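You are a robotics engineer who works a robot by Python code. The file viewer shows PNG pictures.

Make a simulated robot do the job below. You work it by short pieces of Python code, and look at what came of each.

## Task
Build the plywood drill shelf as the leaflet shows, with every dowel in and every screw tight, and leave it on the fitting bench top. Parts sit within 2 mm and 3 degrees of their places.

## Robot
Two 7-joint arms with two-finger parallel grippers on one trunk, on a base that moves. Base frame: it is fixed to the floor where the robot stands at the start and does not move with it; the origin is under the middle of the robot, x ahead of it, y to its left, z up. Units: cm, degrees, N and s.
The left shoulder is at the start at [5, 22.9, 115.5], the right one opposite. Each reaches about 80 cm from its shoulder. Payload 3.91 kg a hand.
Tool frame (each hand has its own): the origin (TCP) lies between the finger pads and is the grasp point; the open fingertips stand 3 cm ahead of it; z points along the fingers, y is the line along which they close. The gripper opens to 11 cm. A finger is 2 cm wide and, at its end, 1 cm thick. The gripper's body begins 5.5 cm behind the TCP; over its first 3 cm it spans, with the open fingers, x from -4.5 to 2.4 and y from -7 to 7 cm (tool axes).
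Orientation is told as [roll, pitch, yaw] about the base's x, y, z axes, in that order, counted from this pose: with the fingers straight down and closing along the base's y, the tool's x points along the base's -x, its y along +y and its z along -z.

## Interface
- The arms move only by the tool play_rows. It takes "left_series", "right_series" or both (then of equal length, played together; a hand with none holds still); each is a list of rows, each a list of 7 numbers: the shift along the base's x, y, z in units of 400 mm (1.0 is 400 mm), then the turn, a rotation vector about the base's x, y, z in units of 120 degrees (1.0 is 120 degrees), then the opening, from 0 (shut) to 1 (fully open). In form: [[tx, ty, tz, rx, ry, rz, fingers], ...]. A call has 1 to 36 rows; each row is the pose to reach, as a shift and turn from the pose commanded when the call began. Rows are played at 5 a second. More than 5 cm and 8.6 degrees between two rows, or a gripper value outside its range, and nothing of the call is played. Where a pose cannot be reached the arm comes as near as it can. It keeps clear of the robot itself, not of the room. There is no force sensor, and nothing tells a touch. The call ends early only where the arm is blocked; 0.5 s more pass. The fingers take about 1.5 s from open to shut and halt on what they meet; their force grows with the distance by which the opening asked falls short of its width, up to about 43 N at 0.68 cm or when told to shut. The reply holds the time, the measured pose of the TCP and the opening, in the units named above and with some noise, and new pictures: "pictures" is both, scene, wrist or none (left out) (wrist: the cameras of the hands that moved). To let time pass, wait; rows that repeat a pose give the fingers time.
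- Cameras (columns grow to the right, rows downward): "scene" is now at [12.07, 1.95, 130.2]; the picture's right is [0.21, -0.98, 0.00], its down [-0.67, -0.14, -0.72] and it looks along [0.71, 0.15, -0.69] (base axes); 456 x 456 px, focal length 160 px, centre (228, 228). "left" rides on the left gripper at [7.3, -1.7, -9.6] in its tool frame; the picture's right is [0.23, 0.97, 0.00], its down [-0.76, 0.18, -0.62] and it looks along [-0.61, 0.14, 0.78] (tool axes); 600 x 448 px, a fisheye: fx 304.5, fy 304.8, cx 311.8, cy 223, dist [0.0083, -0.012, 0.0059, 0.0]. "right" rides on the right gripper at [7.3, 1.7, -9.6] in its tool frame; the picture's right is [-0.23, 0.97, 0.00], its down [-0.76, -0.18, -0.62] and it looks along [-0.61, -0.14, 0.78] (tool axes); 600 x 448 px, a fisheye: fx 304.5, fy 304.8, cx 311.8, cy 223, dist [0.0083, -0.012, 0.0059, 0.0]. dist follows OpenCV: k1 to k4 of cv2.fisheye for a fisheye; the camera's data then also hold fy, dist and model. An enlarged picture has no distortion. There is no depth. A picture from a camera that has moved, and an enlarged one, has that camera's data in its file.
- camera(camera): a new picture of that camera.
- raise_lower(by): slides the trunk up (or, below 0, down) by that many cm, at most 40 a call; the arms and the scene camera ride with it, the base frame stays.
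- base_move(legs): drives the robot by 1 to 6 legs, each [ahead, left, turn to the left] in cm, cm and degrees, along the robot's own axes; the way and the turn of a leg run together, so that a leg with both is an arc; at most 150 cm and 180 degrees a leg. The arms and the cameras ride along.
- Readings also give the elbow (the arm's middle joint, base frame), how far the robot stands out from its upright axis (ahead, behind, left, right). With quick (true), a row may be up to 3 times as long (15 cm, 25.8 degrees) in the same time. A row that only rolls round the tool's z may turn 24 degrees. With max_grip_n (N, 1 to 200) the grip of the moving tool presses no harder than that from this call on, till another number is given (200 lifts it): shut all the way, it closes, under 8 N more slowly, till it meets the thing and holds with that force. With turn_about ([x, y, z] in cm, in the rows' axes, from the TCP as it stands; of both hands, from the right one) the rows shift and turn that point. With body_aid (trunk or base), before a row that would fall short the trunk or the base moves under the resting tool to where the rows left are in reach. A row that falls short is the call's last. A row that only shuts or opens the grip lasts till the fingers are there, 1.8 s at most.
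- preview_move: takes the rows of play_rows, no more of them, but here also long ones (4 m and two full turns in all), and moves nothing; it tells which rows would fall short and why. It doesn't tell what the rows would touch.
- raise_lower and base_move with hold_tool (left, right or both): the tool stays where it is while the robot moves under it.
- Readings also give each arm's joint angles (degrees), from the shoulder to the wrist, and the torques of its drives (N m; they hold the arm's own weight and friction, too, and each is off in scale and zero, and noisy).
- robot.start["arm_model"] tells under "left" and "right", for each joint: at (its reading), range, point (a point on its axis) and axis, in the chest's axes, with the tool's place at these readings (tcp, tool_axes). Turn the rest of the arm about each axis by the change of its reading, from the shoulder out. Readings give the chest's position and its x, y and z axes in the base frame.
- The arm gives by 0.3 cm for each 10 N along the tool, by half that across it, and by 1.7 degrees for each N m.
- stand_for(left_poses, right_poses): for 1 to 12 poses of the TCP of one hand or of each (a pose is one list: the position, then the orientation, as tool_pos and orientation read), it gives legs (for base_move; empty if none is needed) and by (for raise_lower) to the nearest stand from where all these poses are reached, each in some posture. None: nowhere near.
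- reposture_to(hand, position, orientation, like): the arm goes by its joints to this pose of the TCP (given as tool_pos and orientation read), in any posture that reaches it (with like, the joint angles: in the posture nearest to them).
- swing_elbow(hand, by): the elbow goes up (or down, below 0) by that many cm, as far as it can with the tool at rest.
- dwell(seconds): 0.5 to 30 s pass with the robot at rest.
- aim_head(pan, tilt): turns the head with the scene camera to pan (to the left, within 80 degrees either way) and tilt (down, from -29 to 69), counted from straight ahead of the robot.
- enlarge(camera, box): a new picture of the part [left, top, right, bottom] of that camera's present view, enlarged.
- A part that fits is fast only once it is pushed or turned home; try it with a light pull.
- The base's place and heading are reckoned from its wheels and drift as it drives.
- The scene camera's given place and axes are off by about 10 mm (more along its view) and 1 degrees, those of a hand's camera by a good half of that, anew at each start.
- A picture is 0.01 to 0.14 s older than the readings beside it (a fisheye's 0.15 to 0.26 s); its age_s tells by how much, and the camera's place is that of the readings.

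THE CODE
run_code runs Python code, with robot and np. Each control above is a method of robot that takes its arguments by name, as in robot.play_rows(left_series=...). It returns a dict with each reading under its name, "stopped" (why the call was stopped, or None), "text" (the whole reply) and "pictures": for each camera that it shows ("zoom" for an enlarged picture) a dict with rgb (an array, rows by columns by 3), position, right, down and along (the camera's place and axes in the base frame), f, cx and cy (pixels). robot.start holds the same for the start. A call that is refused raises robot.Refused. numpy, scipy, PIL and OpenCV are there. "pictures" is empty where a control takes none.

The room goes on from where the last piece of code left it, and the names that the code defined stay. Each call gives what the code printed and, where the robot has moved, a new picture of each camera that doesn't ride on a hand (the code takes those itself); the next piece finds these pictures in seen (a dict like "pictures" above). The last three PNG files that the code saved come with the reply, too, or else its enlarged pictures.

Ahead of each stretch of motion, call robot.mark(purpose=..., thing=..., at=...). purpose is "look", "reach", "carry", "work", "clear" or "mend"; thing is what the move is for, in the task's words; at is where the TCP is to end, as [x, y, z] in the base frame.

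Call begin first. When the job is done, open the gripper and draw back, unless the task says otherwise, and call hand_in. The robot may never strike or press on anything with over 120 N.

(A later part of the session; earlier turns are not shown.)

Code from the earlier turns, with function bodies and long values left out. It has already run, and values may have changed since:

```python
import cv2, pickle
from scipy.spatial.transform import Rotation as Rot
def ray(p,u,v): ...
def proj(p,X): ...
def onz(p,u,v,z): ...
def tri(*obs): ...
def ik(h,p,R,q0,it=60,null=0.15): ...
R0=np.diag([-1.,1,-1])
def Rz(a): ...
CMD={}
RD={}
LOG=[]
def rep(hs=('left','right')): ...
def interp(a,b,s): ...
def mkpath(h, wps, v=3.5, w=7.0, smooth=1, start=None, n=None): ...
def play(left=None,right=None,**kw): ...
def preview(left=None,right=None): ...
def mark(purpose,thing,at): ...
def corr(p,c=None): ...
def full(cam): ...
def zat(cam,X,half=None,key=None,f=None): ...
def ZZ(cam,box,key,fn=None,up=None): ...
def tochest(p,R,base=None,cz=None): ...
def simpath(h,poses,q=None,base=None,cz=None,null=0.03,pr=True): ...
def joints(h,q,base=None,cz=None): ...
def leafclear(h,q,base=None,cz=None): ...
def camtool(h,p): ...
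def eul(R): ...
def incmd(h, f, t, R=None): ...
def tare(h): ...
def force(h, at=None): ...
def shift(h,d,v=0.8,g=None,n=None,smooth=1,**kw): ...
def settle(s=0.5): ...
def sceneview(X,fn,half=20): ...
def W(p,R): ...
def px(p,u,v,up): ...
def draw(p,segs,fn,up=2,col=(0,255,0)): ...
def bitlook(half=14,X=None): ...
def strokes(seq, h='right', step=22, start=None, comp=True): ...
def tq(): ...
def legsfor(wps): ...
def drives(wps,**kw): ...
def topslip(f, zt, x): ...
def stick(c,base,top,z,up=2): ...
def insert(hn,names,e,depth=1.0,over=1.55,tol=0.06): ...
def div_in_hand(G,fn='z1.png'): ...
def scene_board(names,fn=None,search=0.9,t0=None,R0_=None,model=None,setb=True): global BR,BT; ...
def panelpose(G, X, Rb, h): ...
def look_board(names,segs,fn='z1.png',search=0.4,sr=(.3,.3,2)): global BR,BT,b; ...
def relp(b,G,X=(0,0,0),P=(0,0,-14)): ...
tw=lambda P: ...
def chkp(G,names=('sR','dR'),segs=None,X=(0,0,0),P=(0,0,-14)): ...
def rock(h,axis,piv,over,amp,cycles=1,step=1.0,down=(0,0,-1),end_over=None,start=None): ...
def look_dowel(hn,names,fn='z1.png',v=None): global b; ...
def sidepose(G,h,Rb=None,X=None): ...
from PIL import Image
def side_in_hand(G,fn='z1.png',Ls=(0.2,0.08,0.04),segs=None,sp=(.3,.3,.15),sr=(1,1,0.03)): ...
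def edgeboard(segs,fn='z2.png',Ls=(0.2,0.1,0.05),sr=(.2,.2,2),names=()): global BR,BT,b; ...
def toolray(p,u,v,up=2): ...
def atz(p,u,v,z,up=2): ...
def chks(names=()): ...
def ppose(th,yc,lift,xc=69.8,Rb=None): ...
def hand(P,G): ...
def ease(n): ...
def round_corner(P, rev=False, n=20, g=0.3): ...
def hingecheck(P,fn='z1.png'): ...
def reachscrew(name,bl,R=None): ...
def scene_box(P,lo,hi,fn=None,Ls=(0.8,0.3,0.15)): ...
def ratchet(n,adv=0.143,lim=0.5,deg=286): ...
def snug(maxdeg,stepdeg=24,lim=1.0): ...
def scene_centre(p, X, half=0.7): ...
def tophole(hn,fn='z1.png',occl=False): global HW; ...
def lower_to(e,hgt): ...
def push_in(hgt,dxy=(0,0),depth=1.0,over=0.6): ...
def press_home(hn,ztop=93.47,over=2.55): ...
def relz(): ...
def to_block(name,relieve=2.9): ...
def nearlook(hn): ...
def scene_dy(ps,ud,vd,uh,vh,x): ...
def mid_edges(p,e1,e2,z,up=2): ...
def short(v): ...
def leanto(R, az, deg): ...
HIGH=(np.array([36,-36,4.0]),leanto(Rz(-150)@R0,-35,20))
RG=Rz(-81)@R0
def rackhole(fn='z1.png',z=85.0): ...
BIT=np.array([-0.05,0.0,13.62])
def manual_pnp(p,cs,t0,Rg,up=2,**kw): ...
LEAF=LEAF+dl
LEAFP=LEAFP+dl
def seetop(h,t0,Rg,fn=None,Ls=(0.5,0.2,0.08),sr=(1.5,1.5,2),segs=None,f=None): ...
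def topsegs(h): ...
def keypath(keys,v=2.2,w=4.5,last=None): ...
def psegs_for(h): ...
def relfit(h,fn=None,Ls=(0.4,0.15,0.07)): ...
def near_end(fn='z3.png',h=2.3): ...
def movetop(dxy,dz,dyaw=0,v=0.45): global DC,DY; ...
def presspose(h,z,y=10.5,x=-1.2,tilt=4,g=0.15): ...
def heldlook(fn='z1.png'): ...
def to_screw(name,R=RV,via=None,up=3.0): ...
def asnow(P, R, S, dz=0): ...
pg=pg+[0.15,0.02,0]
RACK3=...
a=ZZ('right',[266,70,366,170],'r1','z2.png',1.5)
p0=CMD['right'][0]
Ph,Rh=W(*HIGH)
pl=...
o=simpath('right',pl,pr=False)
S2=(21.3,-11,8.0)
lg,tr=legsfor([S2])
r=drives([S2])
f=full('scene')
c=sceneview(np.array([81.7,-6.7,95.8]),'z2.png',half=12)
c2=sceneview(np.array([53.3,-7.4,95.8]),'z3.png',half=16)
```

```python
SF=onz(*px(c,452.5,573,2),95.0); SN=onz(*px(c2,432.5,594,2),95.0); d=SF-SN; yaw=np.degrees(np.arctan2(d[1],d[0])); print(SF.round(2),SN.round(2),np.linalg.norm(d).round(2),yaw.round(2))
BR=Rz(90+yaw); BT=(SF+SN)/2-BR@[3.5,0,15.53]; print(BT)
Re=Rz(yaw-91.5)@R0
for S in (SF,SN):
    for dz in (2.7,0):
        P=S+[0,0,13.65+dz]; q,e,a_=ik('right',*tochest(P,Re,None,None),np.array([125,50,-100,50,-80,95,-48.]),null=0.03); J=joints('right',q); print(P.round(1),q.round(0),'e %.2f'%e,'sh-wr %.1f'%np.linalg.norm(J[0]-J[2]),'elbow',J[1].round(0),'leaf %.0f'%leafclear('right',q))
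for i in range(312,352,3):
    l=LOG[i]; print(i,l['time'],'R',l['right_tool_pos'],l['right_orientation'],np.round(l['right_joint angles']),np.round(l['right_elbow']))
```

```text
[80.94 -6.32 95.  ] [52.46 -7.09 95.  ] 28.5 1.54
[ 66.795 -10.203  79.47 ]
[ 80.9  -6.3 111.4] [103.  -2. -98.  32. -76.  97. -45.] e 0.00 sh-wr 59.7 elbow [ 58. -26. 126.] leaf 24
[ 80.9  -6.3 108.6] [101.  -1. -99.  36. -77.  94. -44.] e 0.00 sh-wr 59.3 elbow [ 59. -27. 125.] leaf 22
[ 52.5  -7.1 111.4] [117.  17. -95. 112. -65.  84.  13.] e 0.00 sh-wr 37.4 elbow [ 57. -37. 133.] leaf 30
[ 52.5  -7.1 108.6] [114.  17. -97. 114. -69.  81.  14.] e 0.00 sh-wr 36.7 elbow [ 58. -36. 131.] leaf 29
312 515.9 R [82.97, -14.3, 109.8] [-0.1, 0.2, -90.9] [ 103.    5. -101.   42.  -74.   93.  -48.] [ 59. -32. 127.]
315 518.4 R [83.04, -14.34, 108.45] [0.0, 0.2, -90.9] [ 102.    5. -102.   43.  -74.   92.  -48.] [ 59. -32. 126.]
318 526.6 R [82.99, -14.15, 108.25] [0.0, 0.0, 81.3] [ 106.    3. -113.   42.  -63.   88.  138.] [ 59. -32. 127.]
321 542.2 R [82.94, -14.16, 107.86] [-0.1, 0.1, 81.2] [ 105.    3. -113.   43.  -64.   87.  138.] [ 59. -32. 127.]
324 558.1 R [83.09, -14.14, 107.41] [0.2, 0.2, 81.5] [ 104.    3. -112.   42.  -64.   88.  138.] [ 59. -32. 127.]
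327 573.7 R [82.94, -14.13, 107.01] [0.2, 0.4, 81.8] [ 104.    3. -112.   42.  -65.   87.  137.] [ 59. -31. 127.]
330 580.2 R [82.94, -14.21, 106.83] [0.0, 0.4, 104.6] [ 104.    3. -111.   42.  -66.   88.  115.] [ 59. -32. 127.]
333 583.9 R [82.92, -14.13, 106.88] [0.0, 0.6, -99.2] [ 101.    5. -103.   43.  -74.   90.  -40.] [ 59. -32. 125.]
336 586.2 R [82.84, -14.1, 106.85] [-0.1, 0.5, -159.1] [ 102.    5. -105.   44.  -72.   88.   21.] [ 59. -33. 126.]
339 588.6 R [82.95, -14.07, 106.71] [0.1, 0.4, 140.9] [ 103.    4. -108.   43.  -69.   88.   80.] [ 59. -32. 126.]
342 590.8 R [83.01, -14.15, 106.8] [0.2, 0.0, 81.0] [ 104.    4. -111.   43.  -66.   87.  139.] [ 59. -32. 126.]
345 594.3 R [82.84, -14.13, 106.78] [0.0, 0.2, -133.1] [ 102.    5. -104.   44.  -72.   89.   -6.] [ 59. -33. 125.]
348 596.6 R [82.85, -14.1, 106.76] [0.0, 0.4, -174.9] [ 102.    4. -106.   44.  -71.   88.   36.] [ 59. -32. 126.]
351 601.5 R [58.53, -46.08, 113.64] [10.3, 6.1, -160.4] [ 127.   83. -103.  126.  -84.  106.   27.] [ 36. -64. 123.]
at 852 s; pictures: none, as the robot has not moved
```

```python
GH=(np.array([1.65,0,8.13]),np.array([[0,0,-1],[0,1,0],[1,0,0.]]))
def bp(v): return BT+BR@np.array(v,float)
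RH=BR@GH[1]; pre=bp([12.6,0,9.0])
Rl=CMD['left'][1]; Rmid=interp([pre,Rl,0],[pre,RH,0],0.55)[1]
plL=mkpath('left',[(np.array([65,10,96.5]),Rmid,0.32),(pre,RH,0.35)],v=4,w=7.6,smooth=1)
hv=SF+[0,0,1.65+13.65+1.1]
plR=mkpath('right',[(np.array([73.5,-18,122.]),leanto(Rz(-15)@Re,35,12),0),(hv+[-1.3,-2,3.5],leanto(Re,35,2),0),(hv,Re,0,1.5)],v=3.6,smooth=1,n=len(plL))
print(len(plL),preview(left=plL,right=plR))
o=simpath('left',plL,pr=False)
for P,x in list(zip(plL,o))[1::2]:
    J=joints('left',x[0]); print('L',P[0].round(1),x[0].round(0),'tip',(P[0]+P[1]@[0,0,3]).round(0),'cam',(P[0]+P[1]@[9,-1.7,-10]).round(0),'wrist',J[2].round(0),'el',J[1].round(0))
o=simpath('right',plR,pr=False)
for P,x in list(zip(plR,o))[1::2]: tip=P[0]+P[1]@BIT; print('R',tip.round(1),'tip-leaf %.1f'%np.linalg.norm(LEAFP-tip,axis=1).min(),x[0].round(0),'e %.2f'%x[1])
```

```text
18 every row is in reach
L [ 62.   14.3 102.9] [ 88.  44. -84.  97.  98. -96.  41.] tip [ 62.  14. 100.] cam [ 54.  14. 114.] wrist [ 64.  16. 122.] el [ 41.  35. 119.]
L [ 62.8  13.2 101.3] [ 83.  42. -81.  88. 106. -96.  44.] tip [62. 12. 98.] cam [ 57.  13. 113.] wrist [ 67.  18. 119.] el [ 42.  34. 117.]
L [63.5 12.1 99.6] [ 77.  39. -76.  79. 111. -97.  48.] tip [63. 11. 97.] cam [ 59.  13. 112.] wrist [ 69.  20. 116.] el [ 42.  33. 114.]
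L [64.3 11.  98. ] [ 70.  36. -70.  71. 115. -98.  53.] tip [63.  9. 96.] cam [ 62.  13. 111.] wrist [ 71.  22. 112.] el [ 42.  32. 111.]
L [65.   9.8 96.3] [ 62.  33. -62.  65. 118. -98.  58.] tip [64.  8. 95.] cam [ 64.  14. 109.] wrist [ 72.  24. 107.] el [ 42.  30. 108.]
L [65.4  7.9 94.2] [ 54.  29. -52.  61. 119. -97.  65.] tip [65.  5. 93.] cam [ 66.  13. 107.] wrist [ 71.  24. 102.] el [ 41.  28. 104.]
L [65.8  5.9 92.1] [ 45.  25. -43.  58. 119. -94.  71.] tip [65.  3. 91.] cam [ 67.  13. 104.] wrist [70. 24. 97.] el [ 40.  26. 100.]
L [66.2  3.9 90. ] [ 37.  20. -33.  57. 118. -90.  77.] tip [66.  1. 90.] cam [ 68.  13. 100.] wrist [68. 23. 92.] el [38. 24. 97.]
L [66.5  2.4 88.5] [ 31.  16. -26.  57. 116. -87.  81.] tip [67. -1. 88.] cam [68. 12. 97.] wrist [66. 21. 88.] el [37. 21. 95.]
R [ 68.  -39.6 110.4] tip-leaf 12.0 [124.  68. -86. 115. -80. 112.  11.] e 0.00
R [ 70.2 -33.4 109.9] tip-leaf 7.8 [121.  59. -86. 109. -79. 107.   7.] e 0.00
R [ 72.3 -27.2 109.4] tip-leaf 5.1 [120.  50. -89. 102. -78. 102.   2.] e 0.00
R [ 74.3 -21.1 109. ] tip-leaf 6.0 [119.  41. -90.  92. -76.  98.  -5.] e 0.00
R [ 76.2 -15.6 107.9] tip-leaf 10.0 [116.  31. -92.  81. -74.  95. -15.] e 0.00
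R [ 78.  -11.9 104.6] tip-leaf 13.5 [113.  20. -95.  67. -74.  95. -25.] e 0.00
R [ 79.9  -8.4 101.5] tip-leaf 17.7 [108.   7. -96.  48. -75.  97. -38.] e 0.00
R [80.5 -7.1 99.3] tip-leaf 19.5 [105.   2. -96.  39. -77.  97. -42.] e 0.00
R [80.9 -6.4 97.8] tip-leaf 20.8 [102.  -2. -95.  32. -79.  98. -45.] e 0.00
at 852 s; pictures: scene
```

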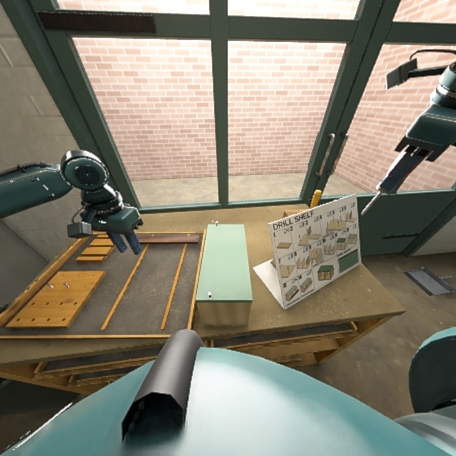

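```python
mark('reach','shelf divider and top screw',bp(GH[0])); play(left=plL,right=plR); settle(); rep()
f=full('left'); Image.fromarray(cv2.resize(f['rgb'],None,fx=1.5,fy=1.5,interpolation=cv2.INTER_CUBIC)).save('z1.png')
segs=[(bp([7,s,0]),bp([7,s,14])) for s in (-15,-13.5,-0.75,0.75,13.5,15)]+[(bp([7,-15,z]),bp([7,15,z])) for z in (0,14,15.5)]
draw(f,segs,'z2.png',up=2)
```

```text
t 856.1 stopped None base [20.29, -12.81, 10.5] chest z 119.47
left [66.43  2.36 88.36] [-131.4, 89.7, -39.9] w 3.83 err [-0.03 -0.03 -0.11] [-0.19 -0.23 -0.04] 
    q [40.3, 25.9, -54.7, 56.9, 143.1, -76.5, 72.5] elbow [38.15, 25.99, 98.12]
right [ 80.88  -6.25 111.39] [0.3, 0.3, -90.0] w 2.66 err [-0.06  0.07 -0.01] [ 0.3  -0.3  -0.04] 
    q [104.8, -1.2, -101.9, 34.4, -71.6, 95.1, -44.6] elbow [58.51, -26.34, 126.65]
at 856 s; pictures: scene, z1.png, z2.png
```

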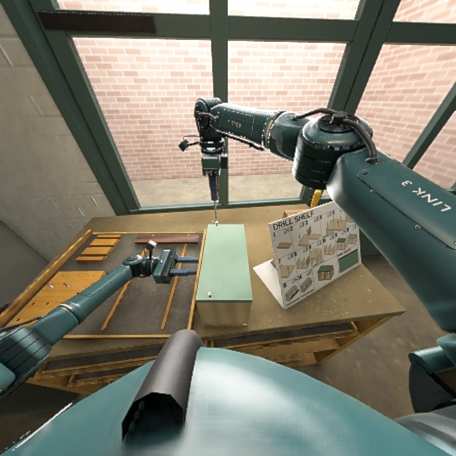

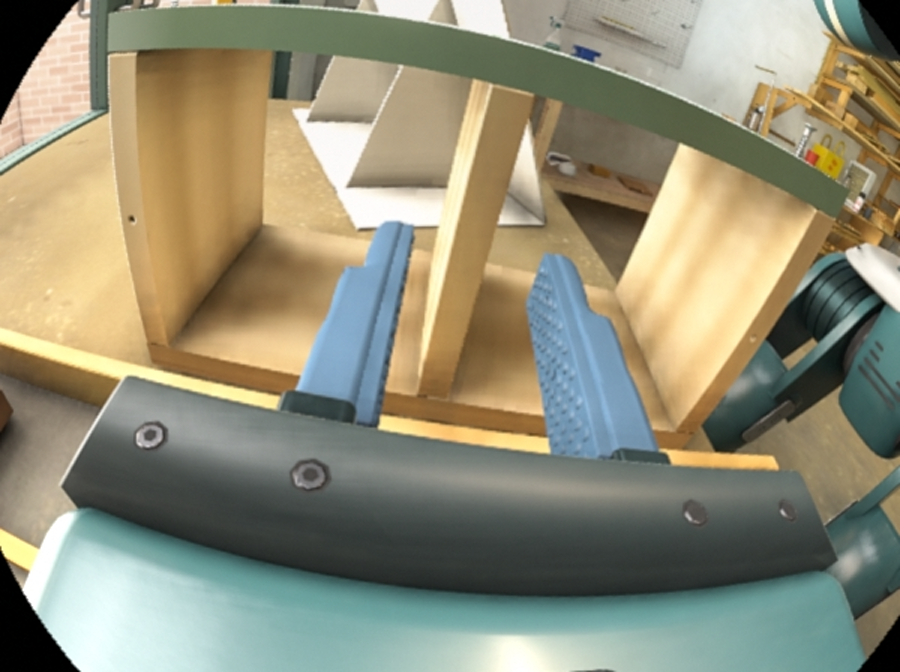

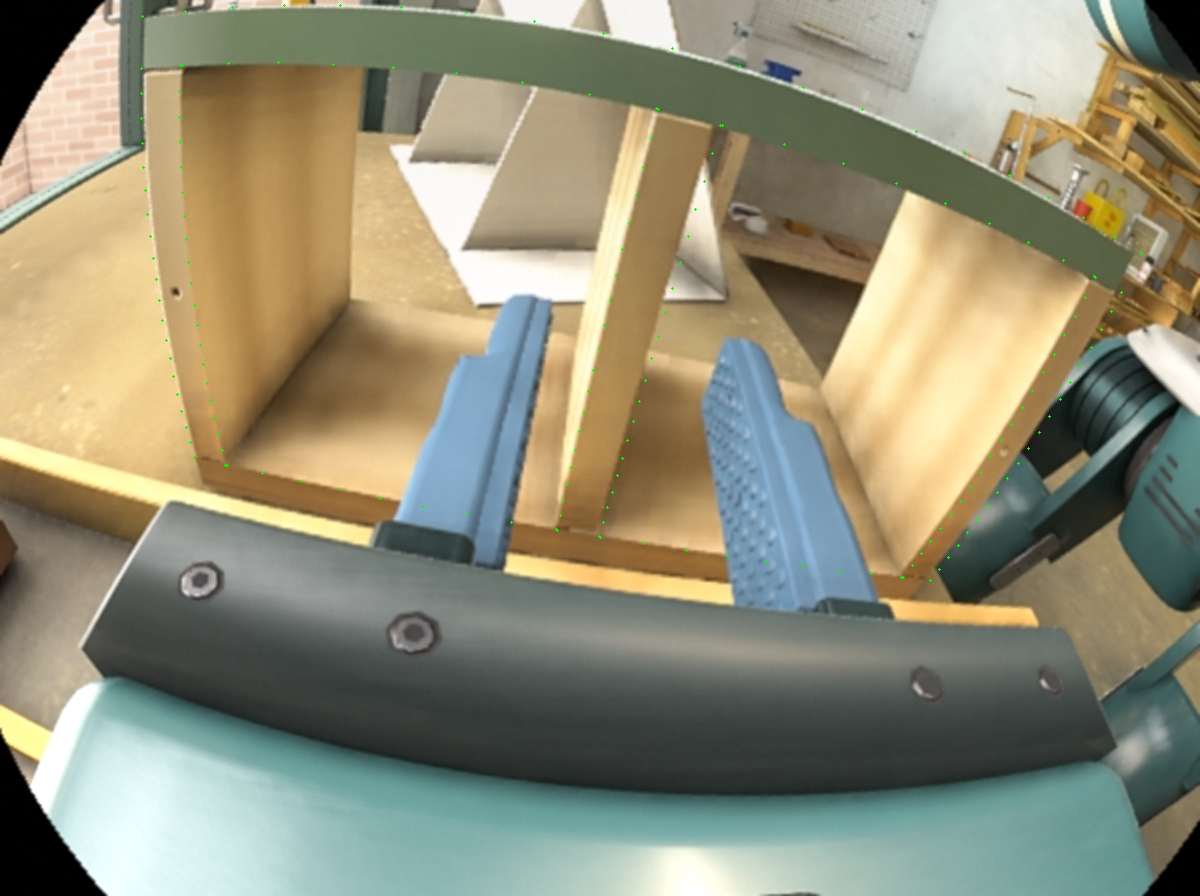

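```python
cs=[(183,69,(7,-13.5,14)),(143,69,(7,-15,14)),(226,463,(7,-13.5,0)),(199,457,(7,-15,0)),(657,110,(7,-0.75,14)),(712,124,(7,0.75,14)),(568,529,(7,-0.75,0)),(600,534,(7,0.75,0)),(1087,276,(7,13.5,14)),(1114,293,(7,15,14)),(902,576,(7,13.5,0)),(176,291,(7,-14.25,7)),(1003,452,(7,14.25,7))]
t,R=manual_pnp(f,cs,BT,BR,prior_tilt=0.001,prior_z=0.001)
T,Rt=camtool('left',f); print('tcp in board',(R.T@(T-t)).round(2),'rot',np.degrees(Rot.from_matrix((R@GH[1]).T@Rt).as_rotvec()).round(2))
ims=[]
for X in [(7,-14.25,14),(7,0,14),(7,14.25,14),(7,-14.25,0),(7,0,0),(7,14.25,0)]:
    q=zat('left',t+R@np.array(X),half=25,f=f); ims.append(cv2.resize(q['rgb'],(400,400),interpolation=cv2.INTER_AREA))
Image.fromarray(np.vstack([np.hstack(ims[:3]),np.hstack(ims[3:])])).save('z1.png')
```

```text
[ 66.81 -10.35  79.47] [ 0.     0.    91.754] res 0.163
tcp in board [12.67 -0.2   8.76] rot [-0.25  0.08  0.16]
at 856 s; pictures: z1.png
```

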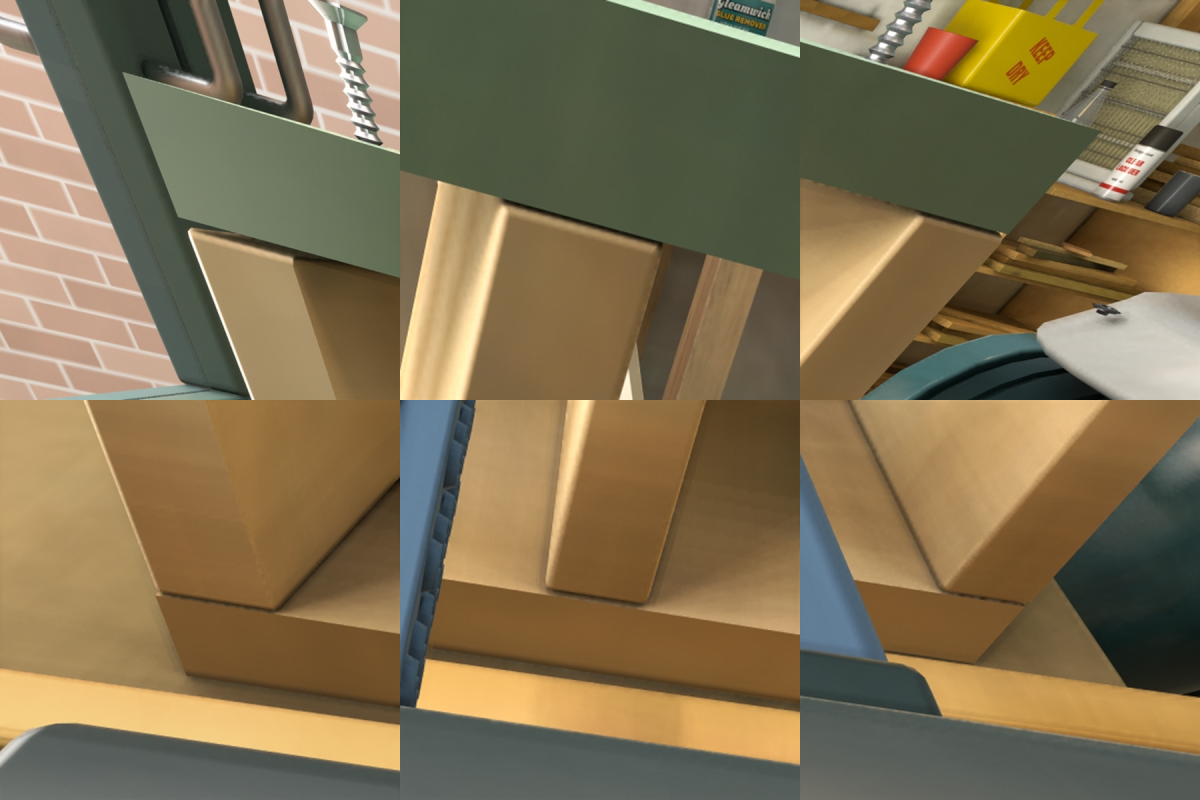

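```python
t,R=manual_pnp(f,cs,BT,BR,prior_tilt=10,prior_z=10)
print(T.round(2),RD['left_tool_pos'],'tcp in board',(R.T@(T-t)).round(2),'rot',np.degrees(Rot.from_matrix((R@GH[1]).T@Rt).as_rotvec()).round(2))
for u,v,X in cs: print(X,((proj(corr(f),t+R@np.array(X))[0]+0.5)*2-0.5-[u,v]).round(1))
pg,Rg_=incmd('left',f,t+R@GH[0],R@GH[1]); print(pg.round(2),bp(GH[0]).round(2),np.degrees(Rot.from_matrix(Rg_@RH.T).as_rotvec()).round(2))
```

```text
[ 66.82 -10.38  79.35] [-0.014 -0.212 91.672] res 0.141
[66.62  2.32 88.23] [66.43, 2.36, 88.36] tcp in board [12.73 -0.18  8.83] rot [-0.17  0.29  0.15]
(7, -13.5, 14) [ 1.2 -1.4]
(7, -15, 14) [2.  1.3]
(7, -13.5, 0) [1.5 1. ]
(7, -15, 0) [-2.9 -0.1]
(7, -0.75, 14) [-0.3  1.5]
(7, 0.75, 14) [5.9 3.1]
(7, -0.75, 0) [-11.2  -1.2]
(7, 0.75, 0) [-1.6  0.6]
(7, 13.5, 14) [2.1 0.4]
(7, 15, 14) [ 1.2 -1.9]
(7, 13.5, 0) [-1.8 -1.4]
(7, -14.25, 7) [1.7 1.2]
(7, 14.25, 7) [ 2.2 -2.1]
[66.61 -8.69 87.71] [66.75 -8.55 87.6 ] [0.28 0.16 0.17]
at 856 s; pictures: none, as the robot has not moved
```

```python
pg=np.array([66.63,-8.62,87.65]); tare('left'); zt=RH[:,2]
play(left=mkpath('left',[(pg-zt*5,RH,0.3,2.2),(pg-zt*1,RH,0.25,2.0),(pg,RH,0.24,0.6)])); settle(); rep(('left',)); print(force('left').round(1))
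f=full('left'); Image.fromarray(cv2.resize(f['rgb'],None,fx=1.5,fy=1.5,interpolation=cv2.INTER_CUBIC)).save('z1.png')
c=sceneview(SF+[0,0,1.5],'z2.png',half=12); c2=sceneview(SN+[0,0,0.8],'z3.png',half=16)
```

```text
t 859.1 stopped None base [20.29, -12.81, 10.5] chest z 119.47
left [66.73 -8.72 87.42] [-101.8, 89.8, -10.1] w 2.67 err [ 0.1  -0.1  -0.23] [-0.04 -0.2   0.16] 
    q [38.5, 15.4, -56.4, 58.8, 137.5, -65.1, 74.3] elbow [39.21, 20.74, 96.23]
[ 0.3 -5.7 -0.4]
at 859 s; pictures: scene, z1.png, z2.png, z3.png
```

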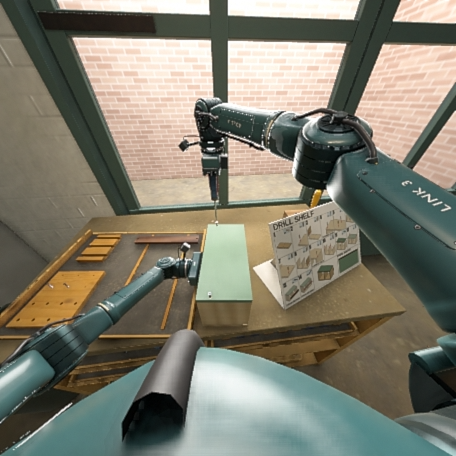

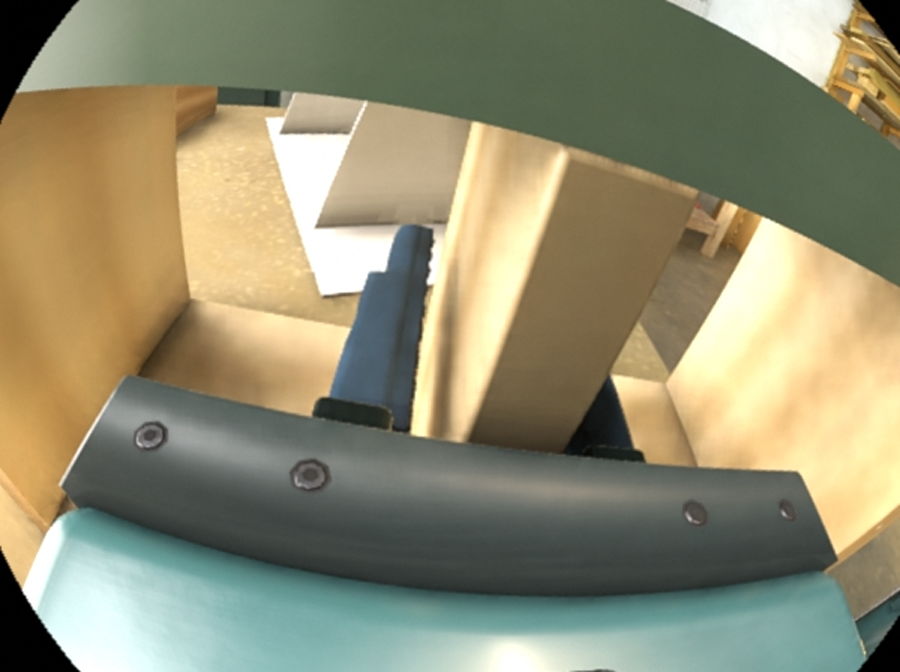

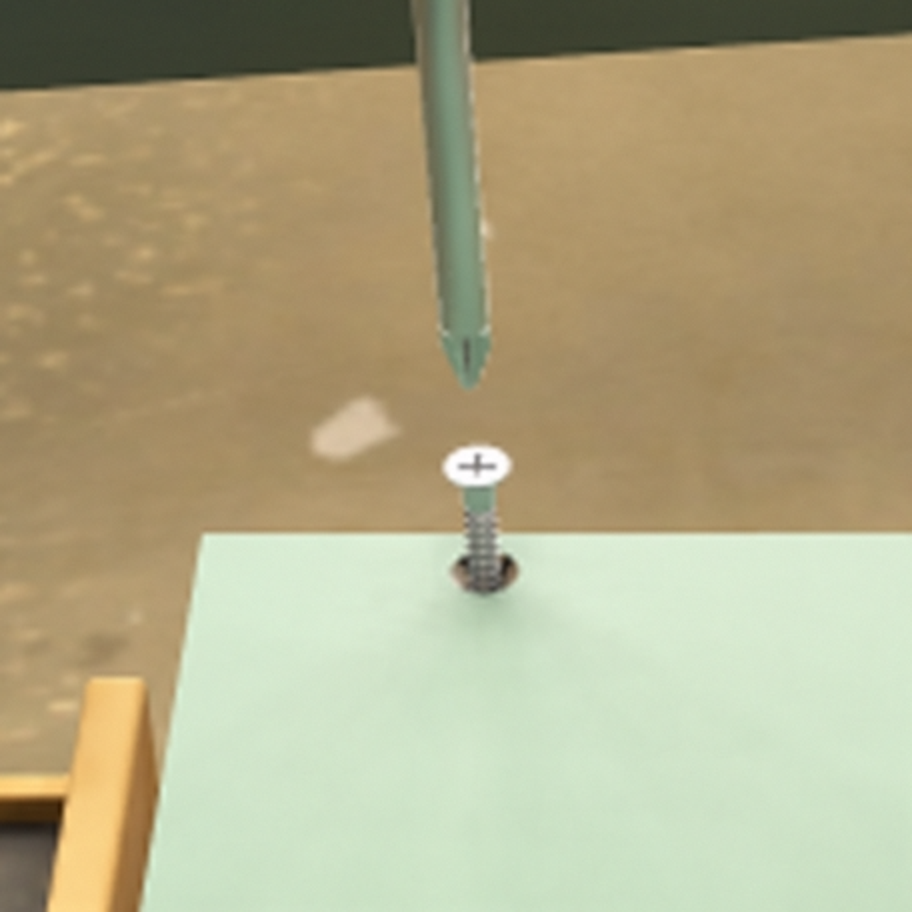

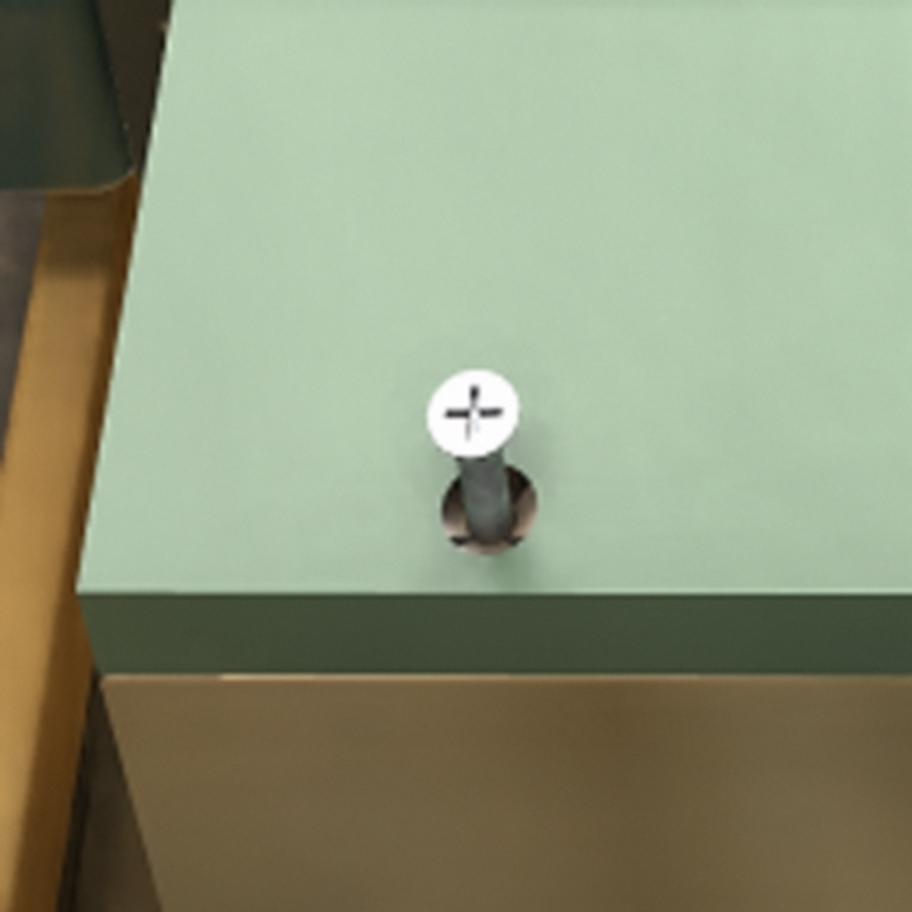

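```python
print(onz(*px(c,484.5,573,2),95.0).round(2),onz(*px(c2,489.5,509,2),95.0).round(2))
mark('work','top screw',SF+[0,0,13.2]); play(left=[[pg,RH,0.12],[pg,RH,0],[pg,RH,0]]); settle(); rep(); tare('left'); tare('right')
a,c=bitlook(half=10,X=SF+[0,0,2.0])
```

```text
[80.95 -6.31 95.  ] [52.46 -7.08 95.  ]
t 860.7 stopped None base [20.29, -12.81, 10.5] chest z 119.47
left [66.67 -8.74 87.44] [-162.5, 89.9, -70.9] w 1.5 err [ 0.04 -0.12 -0.21] [-0.09 -0.03  0.06] 
    q [38.4, 15.5, -56.4, 58.9, 137.6, -65.1, 74.3] elbow [39.21, 20.74, 96.23]
right [ 80.88  -6.25 111.4 ] [0.3, 0.3, -90.0] w 2.66 err [-0.06  0.07  0.  ] [ 0.3  -0.3  -0.04] 
    q [104.8, -1.2, -101.9, 34.4, -71.6, 95.1, -44.6] elbow [58.51, -26.34, 126.65]
at 861 s; pictures: scene, z1.png, z2.png
```

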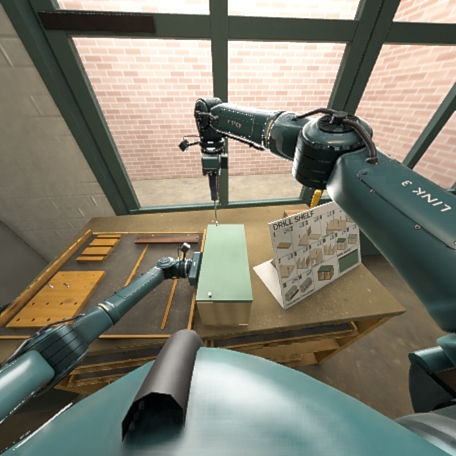

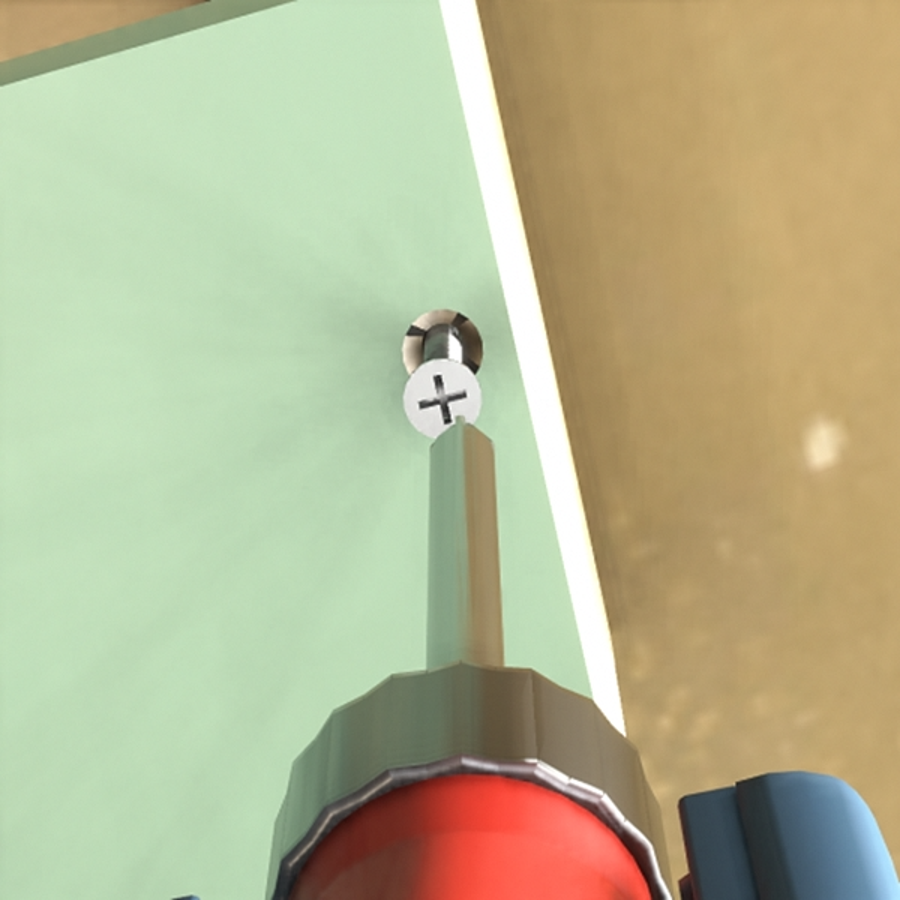

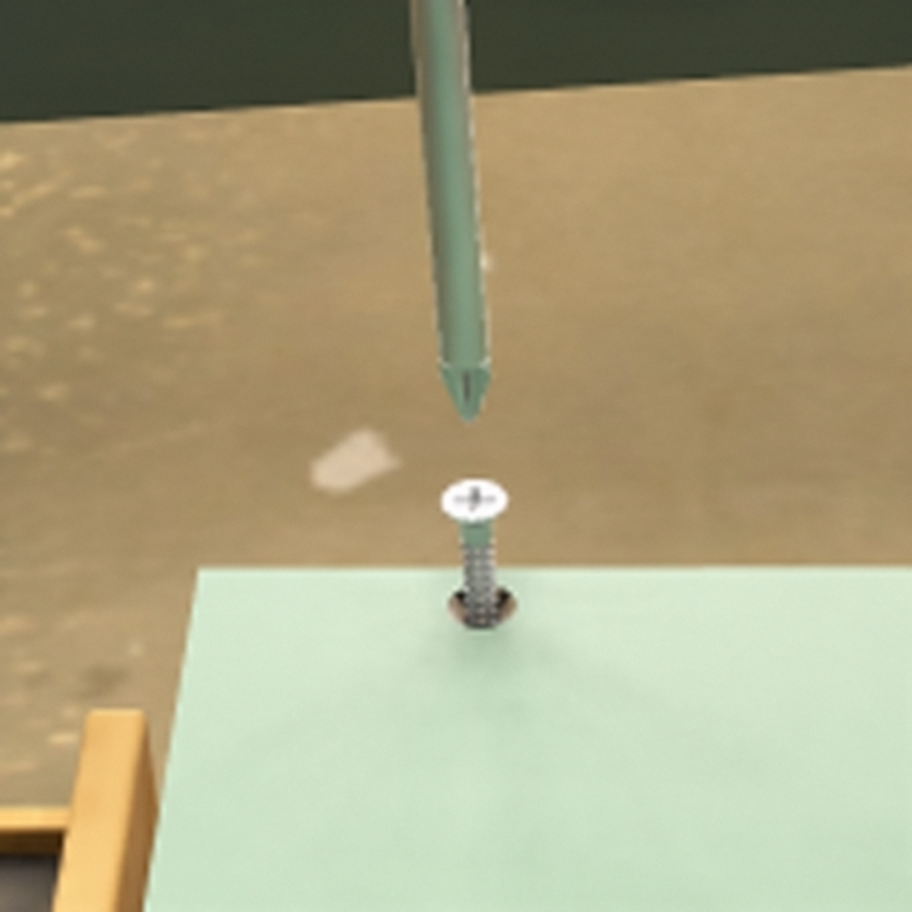

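```python
def bitfix(a,c,ha,hc,sa,sc,tipc):
    Hd,e1=tri(px(a,*ha,1.5),px(c,*hc,2)); Sh,e2=tri(px(a,*sa,1.5),px(c,*sc,2)); T,Rt=camtool('right',full('right'))
    o,d=ray(*px(c,*tipc,2)); z=Rt[:,2]; s=np.linalg.lstsq(np.stack([z,-d],1),o-Sh,rcond=None)[0][0]; Tp=Sh+s*z
    print('head',Hd.round(2),e1,'shoulder',Sh.round(2),e2,'tip',Tp.round(2),'len %.2f'%s,'in tool',(Rt.T@(Tp-T)).round(2),'head-tip',(Hd-Tp).round(2)); return Hd,Tp,Rt.T@(Tp-T),Rt
Hd,Tp,b,Rt=bitfix(a,c,(442,399),(474.5,499),(462,443),(464.5,366),(469,419))
for A,B in [((419,404),(466,394)),((438,375),(447,423))]:
    d=Rt.T@(onz(*px(a,*B,1.5),Hd[2])-onz(*px(a,*A,1.5),Hd[2])); print(np.degrees(np.arctan2(d[1],d[0])).round(1))
```

```text
head [80.98 -6.29 96.61] [0.026, 0.026] shoulder [81.19 -6.22 98.4 ] [0.005, 0.005] tip [81.19 -6.22 97.62] len 0.77 in tool [-0.02  0.06 13.67] head-tip [-0.21 -0.08 -1.01]
90.9
-178.7
at 861 s; pictures: none, as the robot has not moved
```

```python
BIT=np.array([-0.02,0.05,13.67]); shift('right',[-0.24,-0.05,-0.9],v=0.45); settle(); rep(('right',)); a,c=bitlook(half=10,X=SF+[0,0,2.0])
```

```text
t 862.3 stopped None base [20.29, -12.81, 10.5] chest z 119.47
right [ 80.76  -6.29 110.38] [0.3, 0.3, -90.0] w 2.66 err [ 0.06  0.08 -0.12] [ 0.3  -0.3  -0.04] 
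    q [104.2, -0.2, -102.1, 36.9, -71.9, 93.9, -43.3] elbow [58.95, -26.71, 126.45]
at 862 s; pictures: scene, z1.png, z2.png
```

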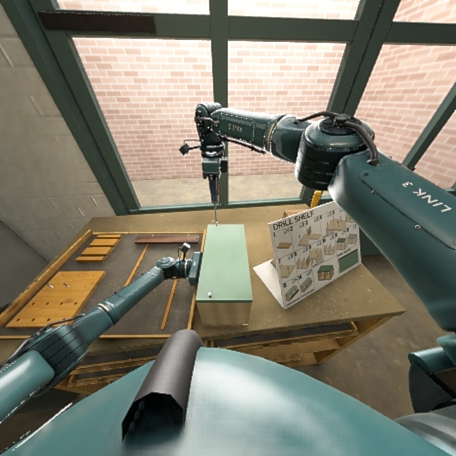

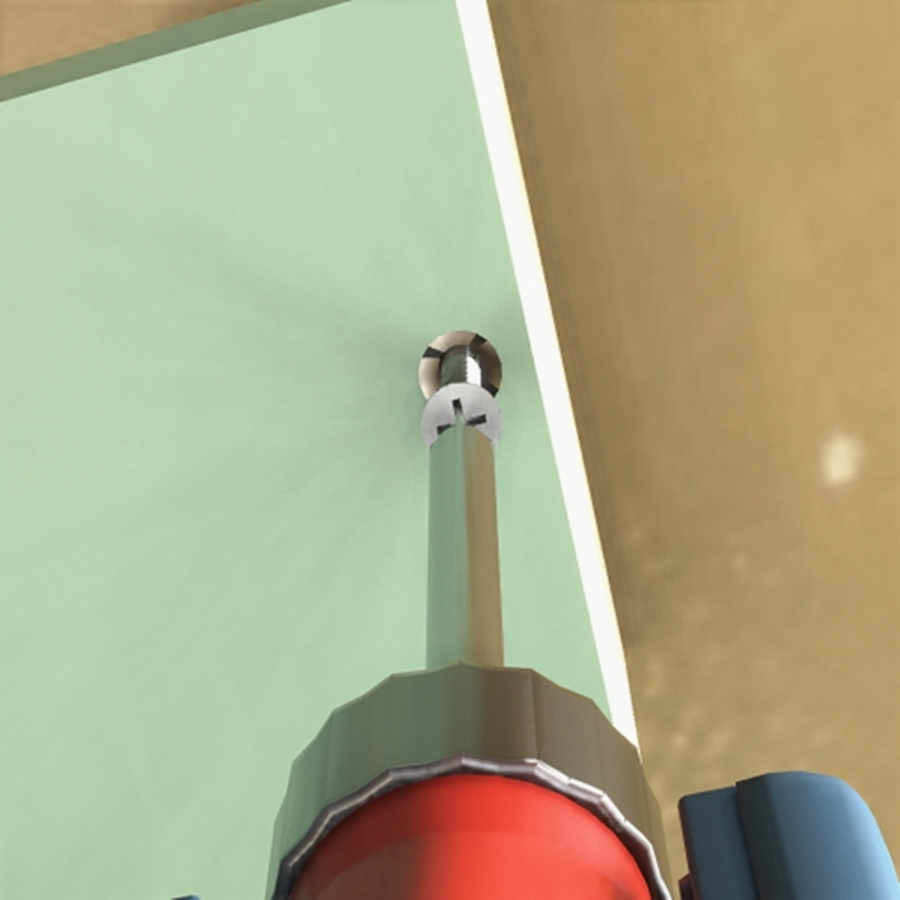

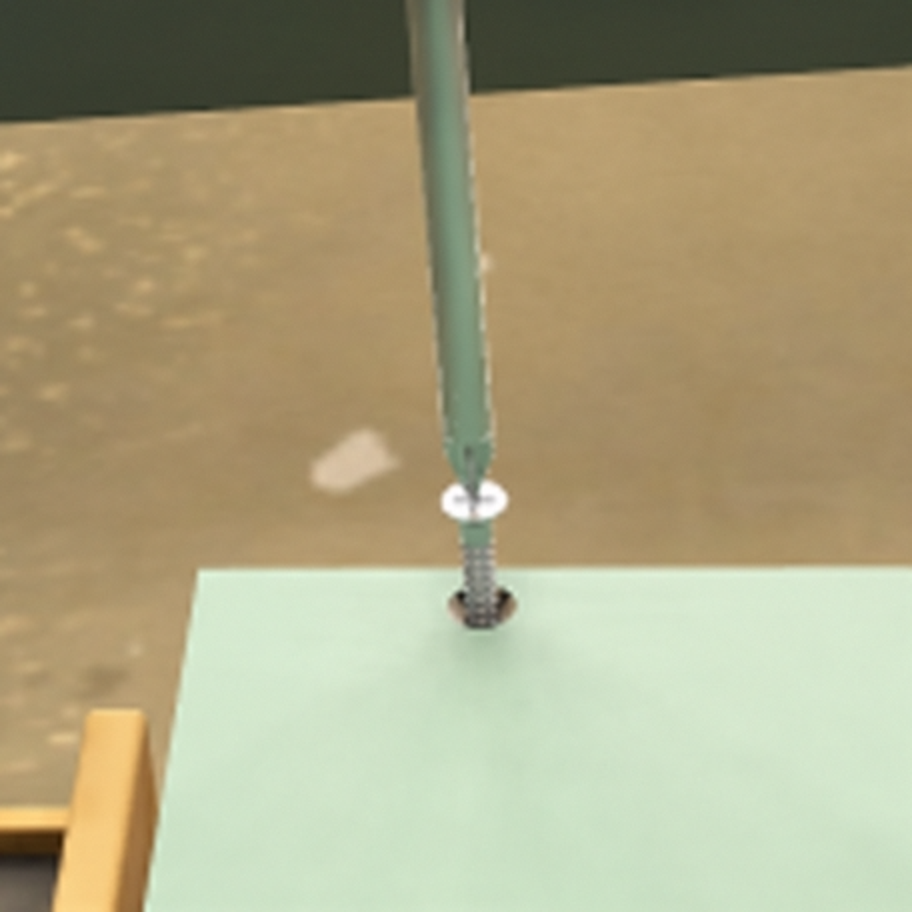

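```python
tare('right'); shift('right',[0,-0.02,-0.5],v=0.3); tq(); a,c=bitlook(half=10,X=SF+[0,0,2.0]); Image.fromarray(cv2.resize(c['rgb'],None,fx=2,fy=2,interpolation=cv2.INTER_CUBIC)).save('z3.png')
```

```text
J7 -43 tq7 0.06 z 110.03 Fr [-0.  -0.4 -2.3] Fl [ 0.2 -0.5  0. ] yaw err 0.0
at 863 s; pictures: scene, z1.png, z2.png, z3.png
```

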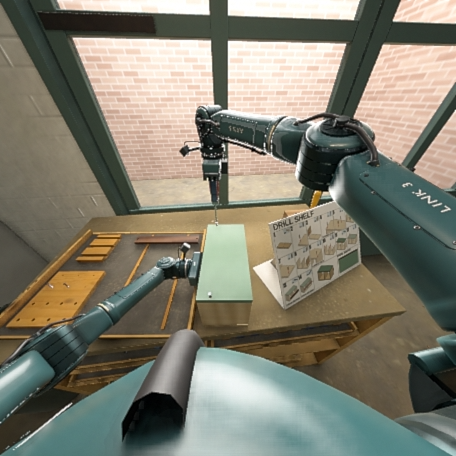

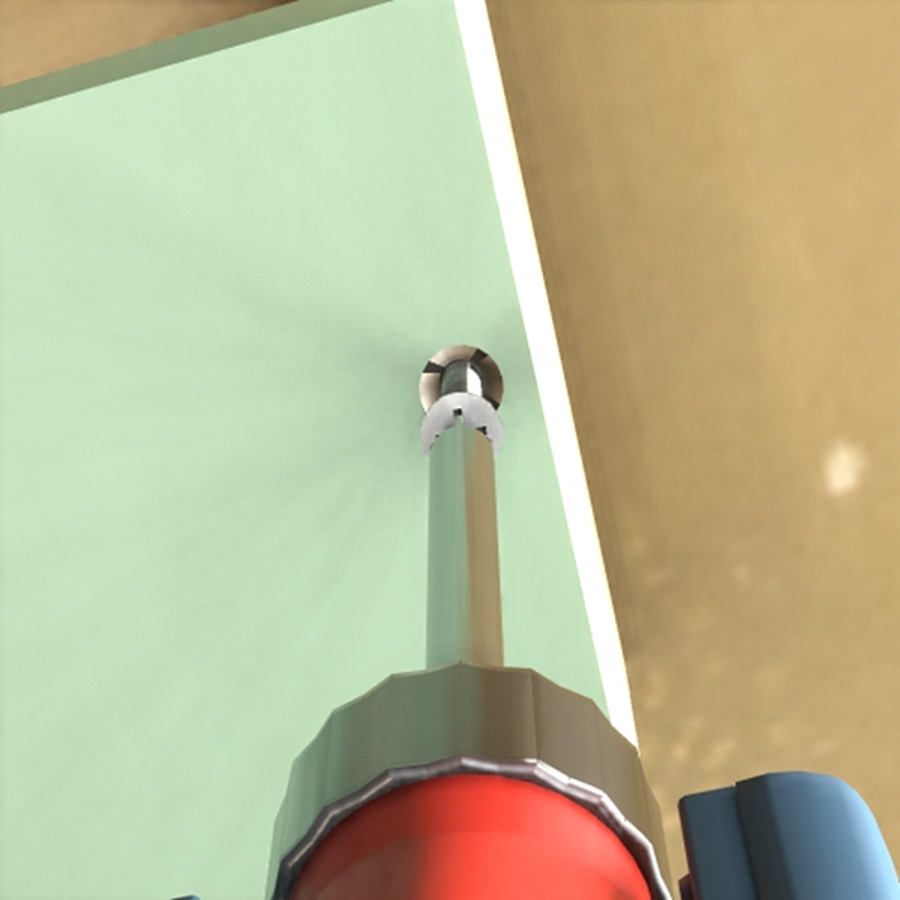

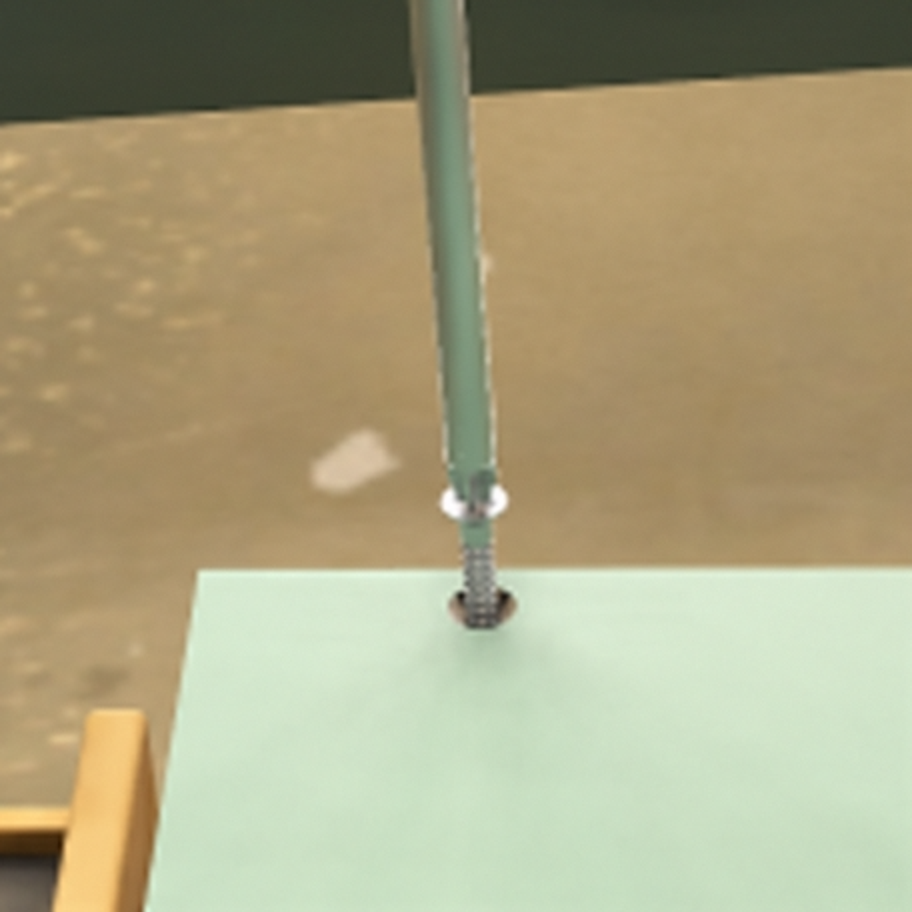

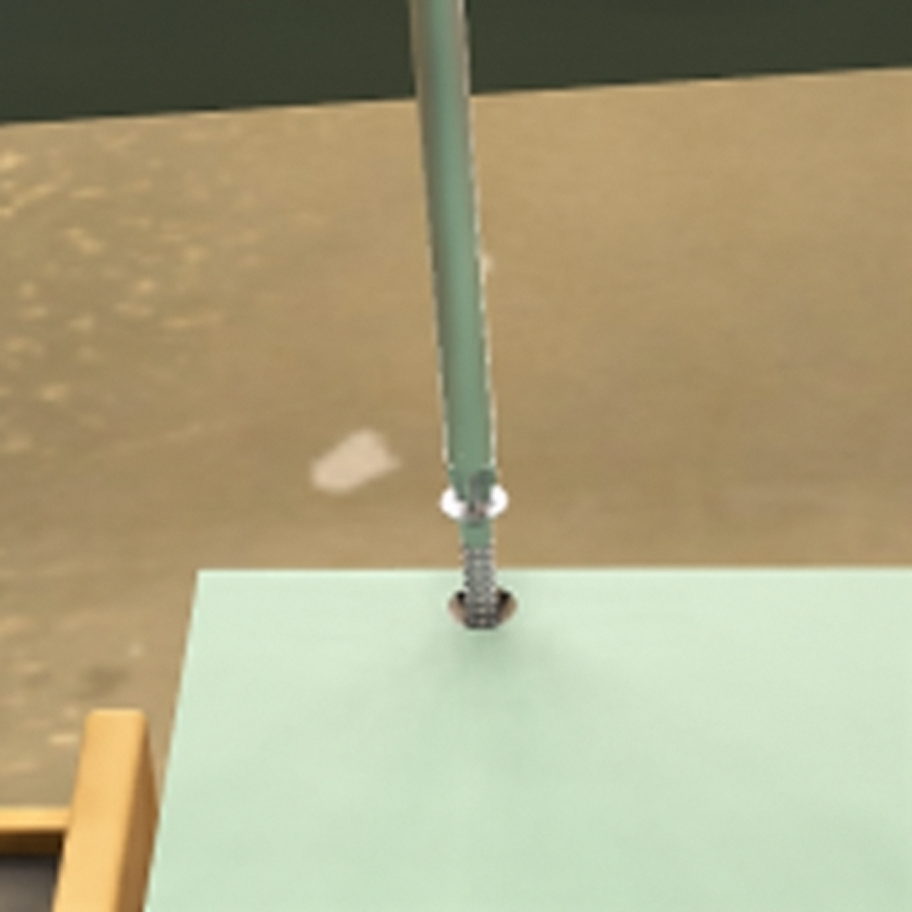

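```python
pl=strokes([(0,0.7),(182,0.12)],step=23.9); print(preview(right=pl)); play(right=pl); tq()
ratchet(2,adv=0.143); c=sceneview(SF+[0,0,1.5],'z1.png',half=10)
```

```text
every row is in reach
J7 136 tq7 0.21 z 109.78 Fr [  0.2  -0.7 -12.7] Fl [-3.7  0.7  2.7] yaw err -0.3
J7 137 tq7 0.18 z 109.75 Fr [  1.3  -0.4 -13.2] Fl [-4.1 -0.2  3.2] yaw err 0.1
J7 137 tq7 0.21 z 109.48 Fr [  0.7  -0.  -13.5] Fl [-3.9  0.4  3.5] yaw err -0.1
at 876 s; pictures: scene, z1.png
```

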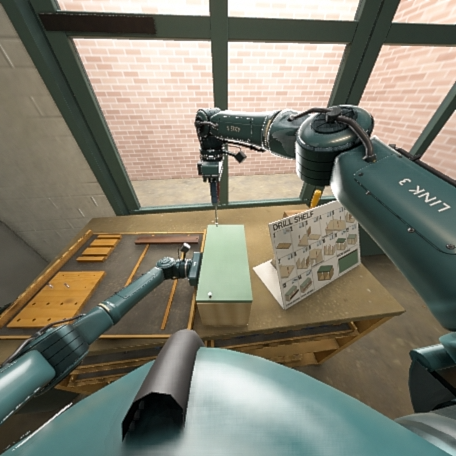

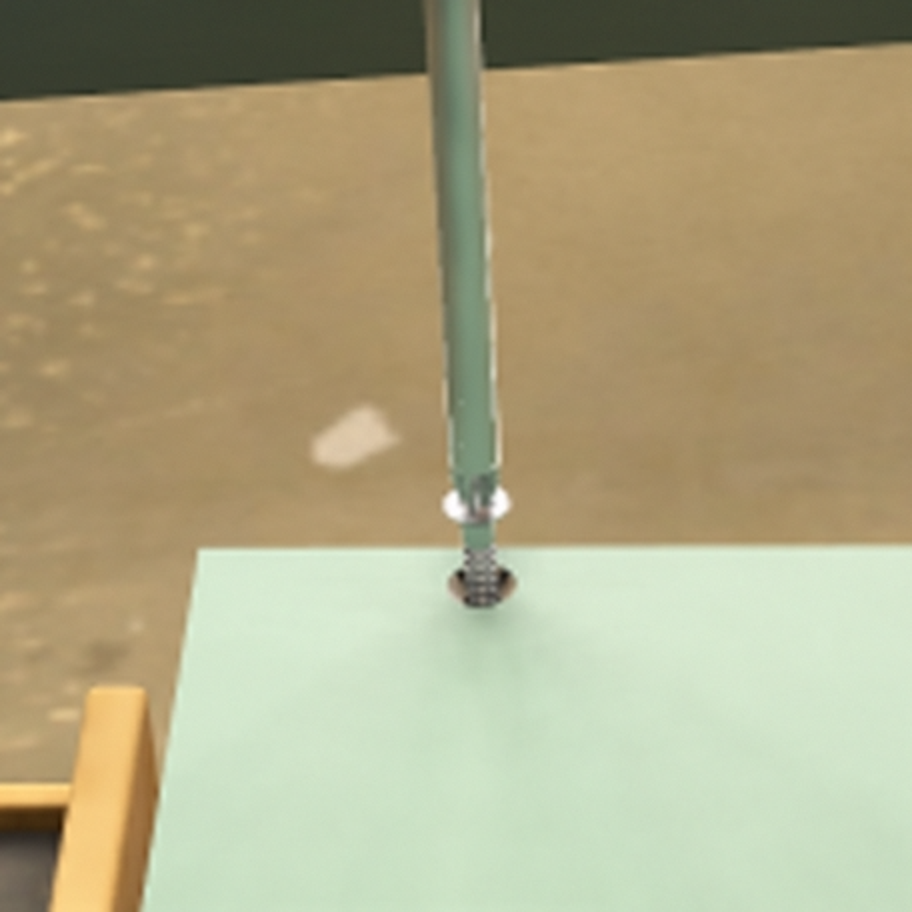

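```python
print(stick(c,(482,585),(476.5,504),95.0))
ratchet(6,adv=0.18); c=sceneview(SF+[0,0,1.5],'z1.png',half=10)
```

```text
[-0.    0.    1.24]
J7 137 tq7 0.31 z 109.48 Fr [  0.8  -0.4 -12.8] Fl [-3.5  0.   3.1] yaw err -0.4
J7 137 tq7 0.29 z 109.4 Fr [  1.8   0.2 -14.8] Fl [-4.5 -0.2  3.7] yaw err -0.4
J7 137 tq7 0.27 z 109.08 Fr [  1.1  -0.2 -14.3] Fl [-4.4  1.1  3.9] yaw err -0.5
J7 137 tq7 0.31 z 109.04 Fr [  0.6  -0.4 -14. ] Fl [-3.1 -0.7  2.5] yaw err -0.3
J7 137 tq7 0.38 z 108.91 Fr [  0.2  -0.9 -15.1] Fl [-3.3 -0.2  2.1] yaw err -0.8
J7 137 tq7 0.41 z 108.86 Fr [  1.5  -0.3 -16. ] Fl [-4.1 -0.1  3.1] yaw err -0.3
at 908 s; pictures: scene, z1.png
```

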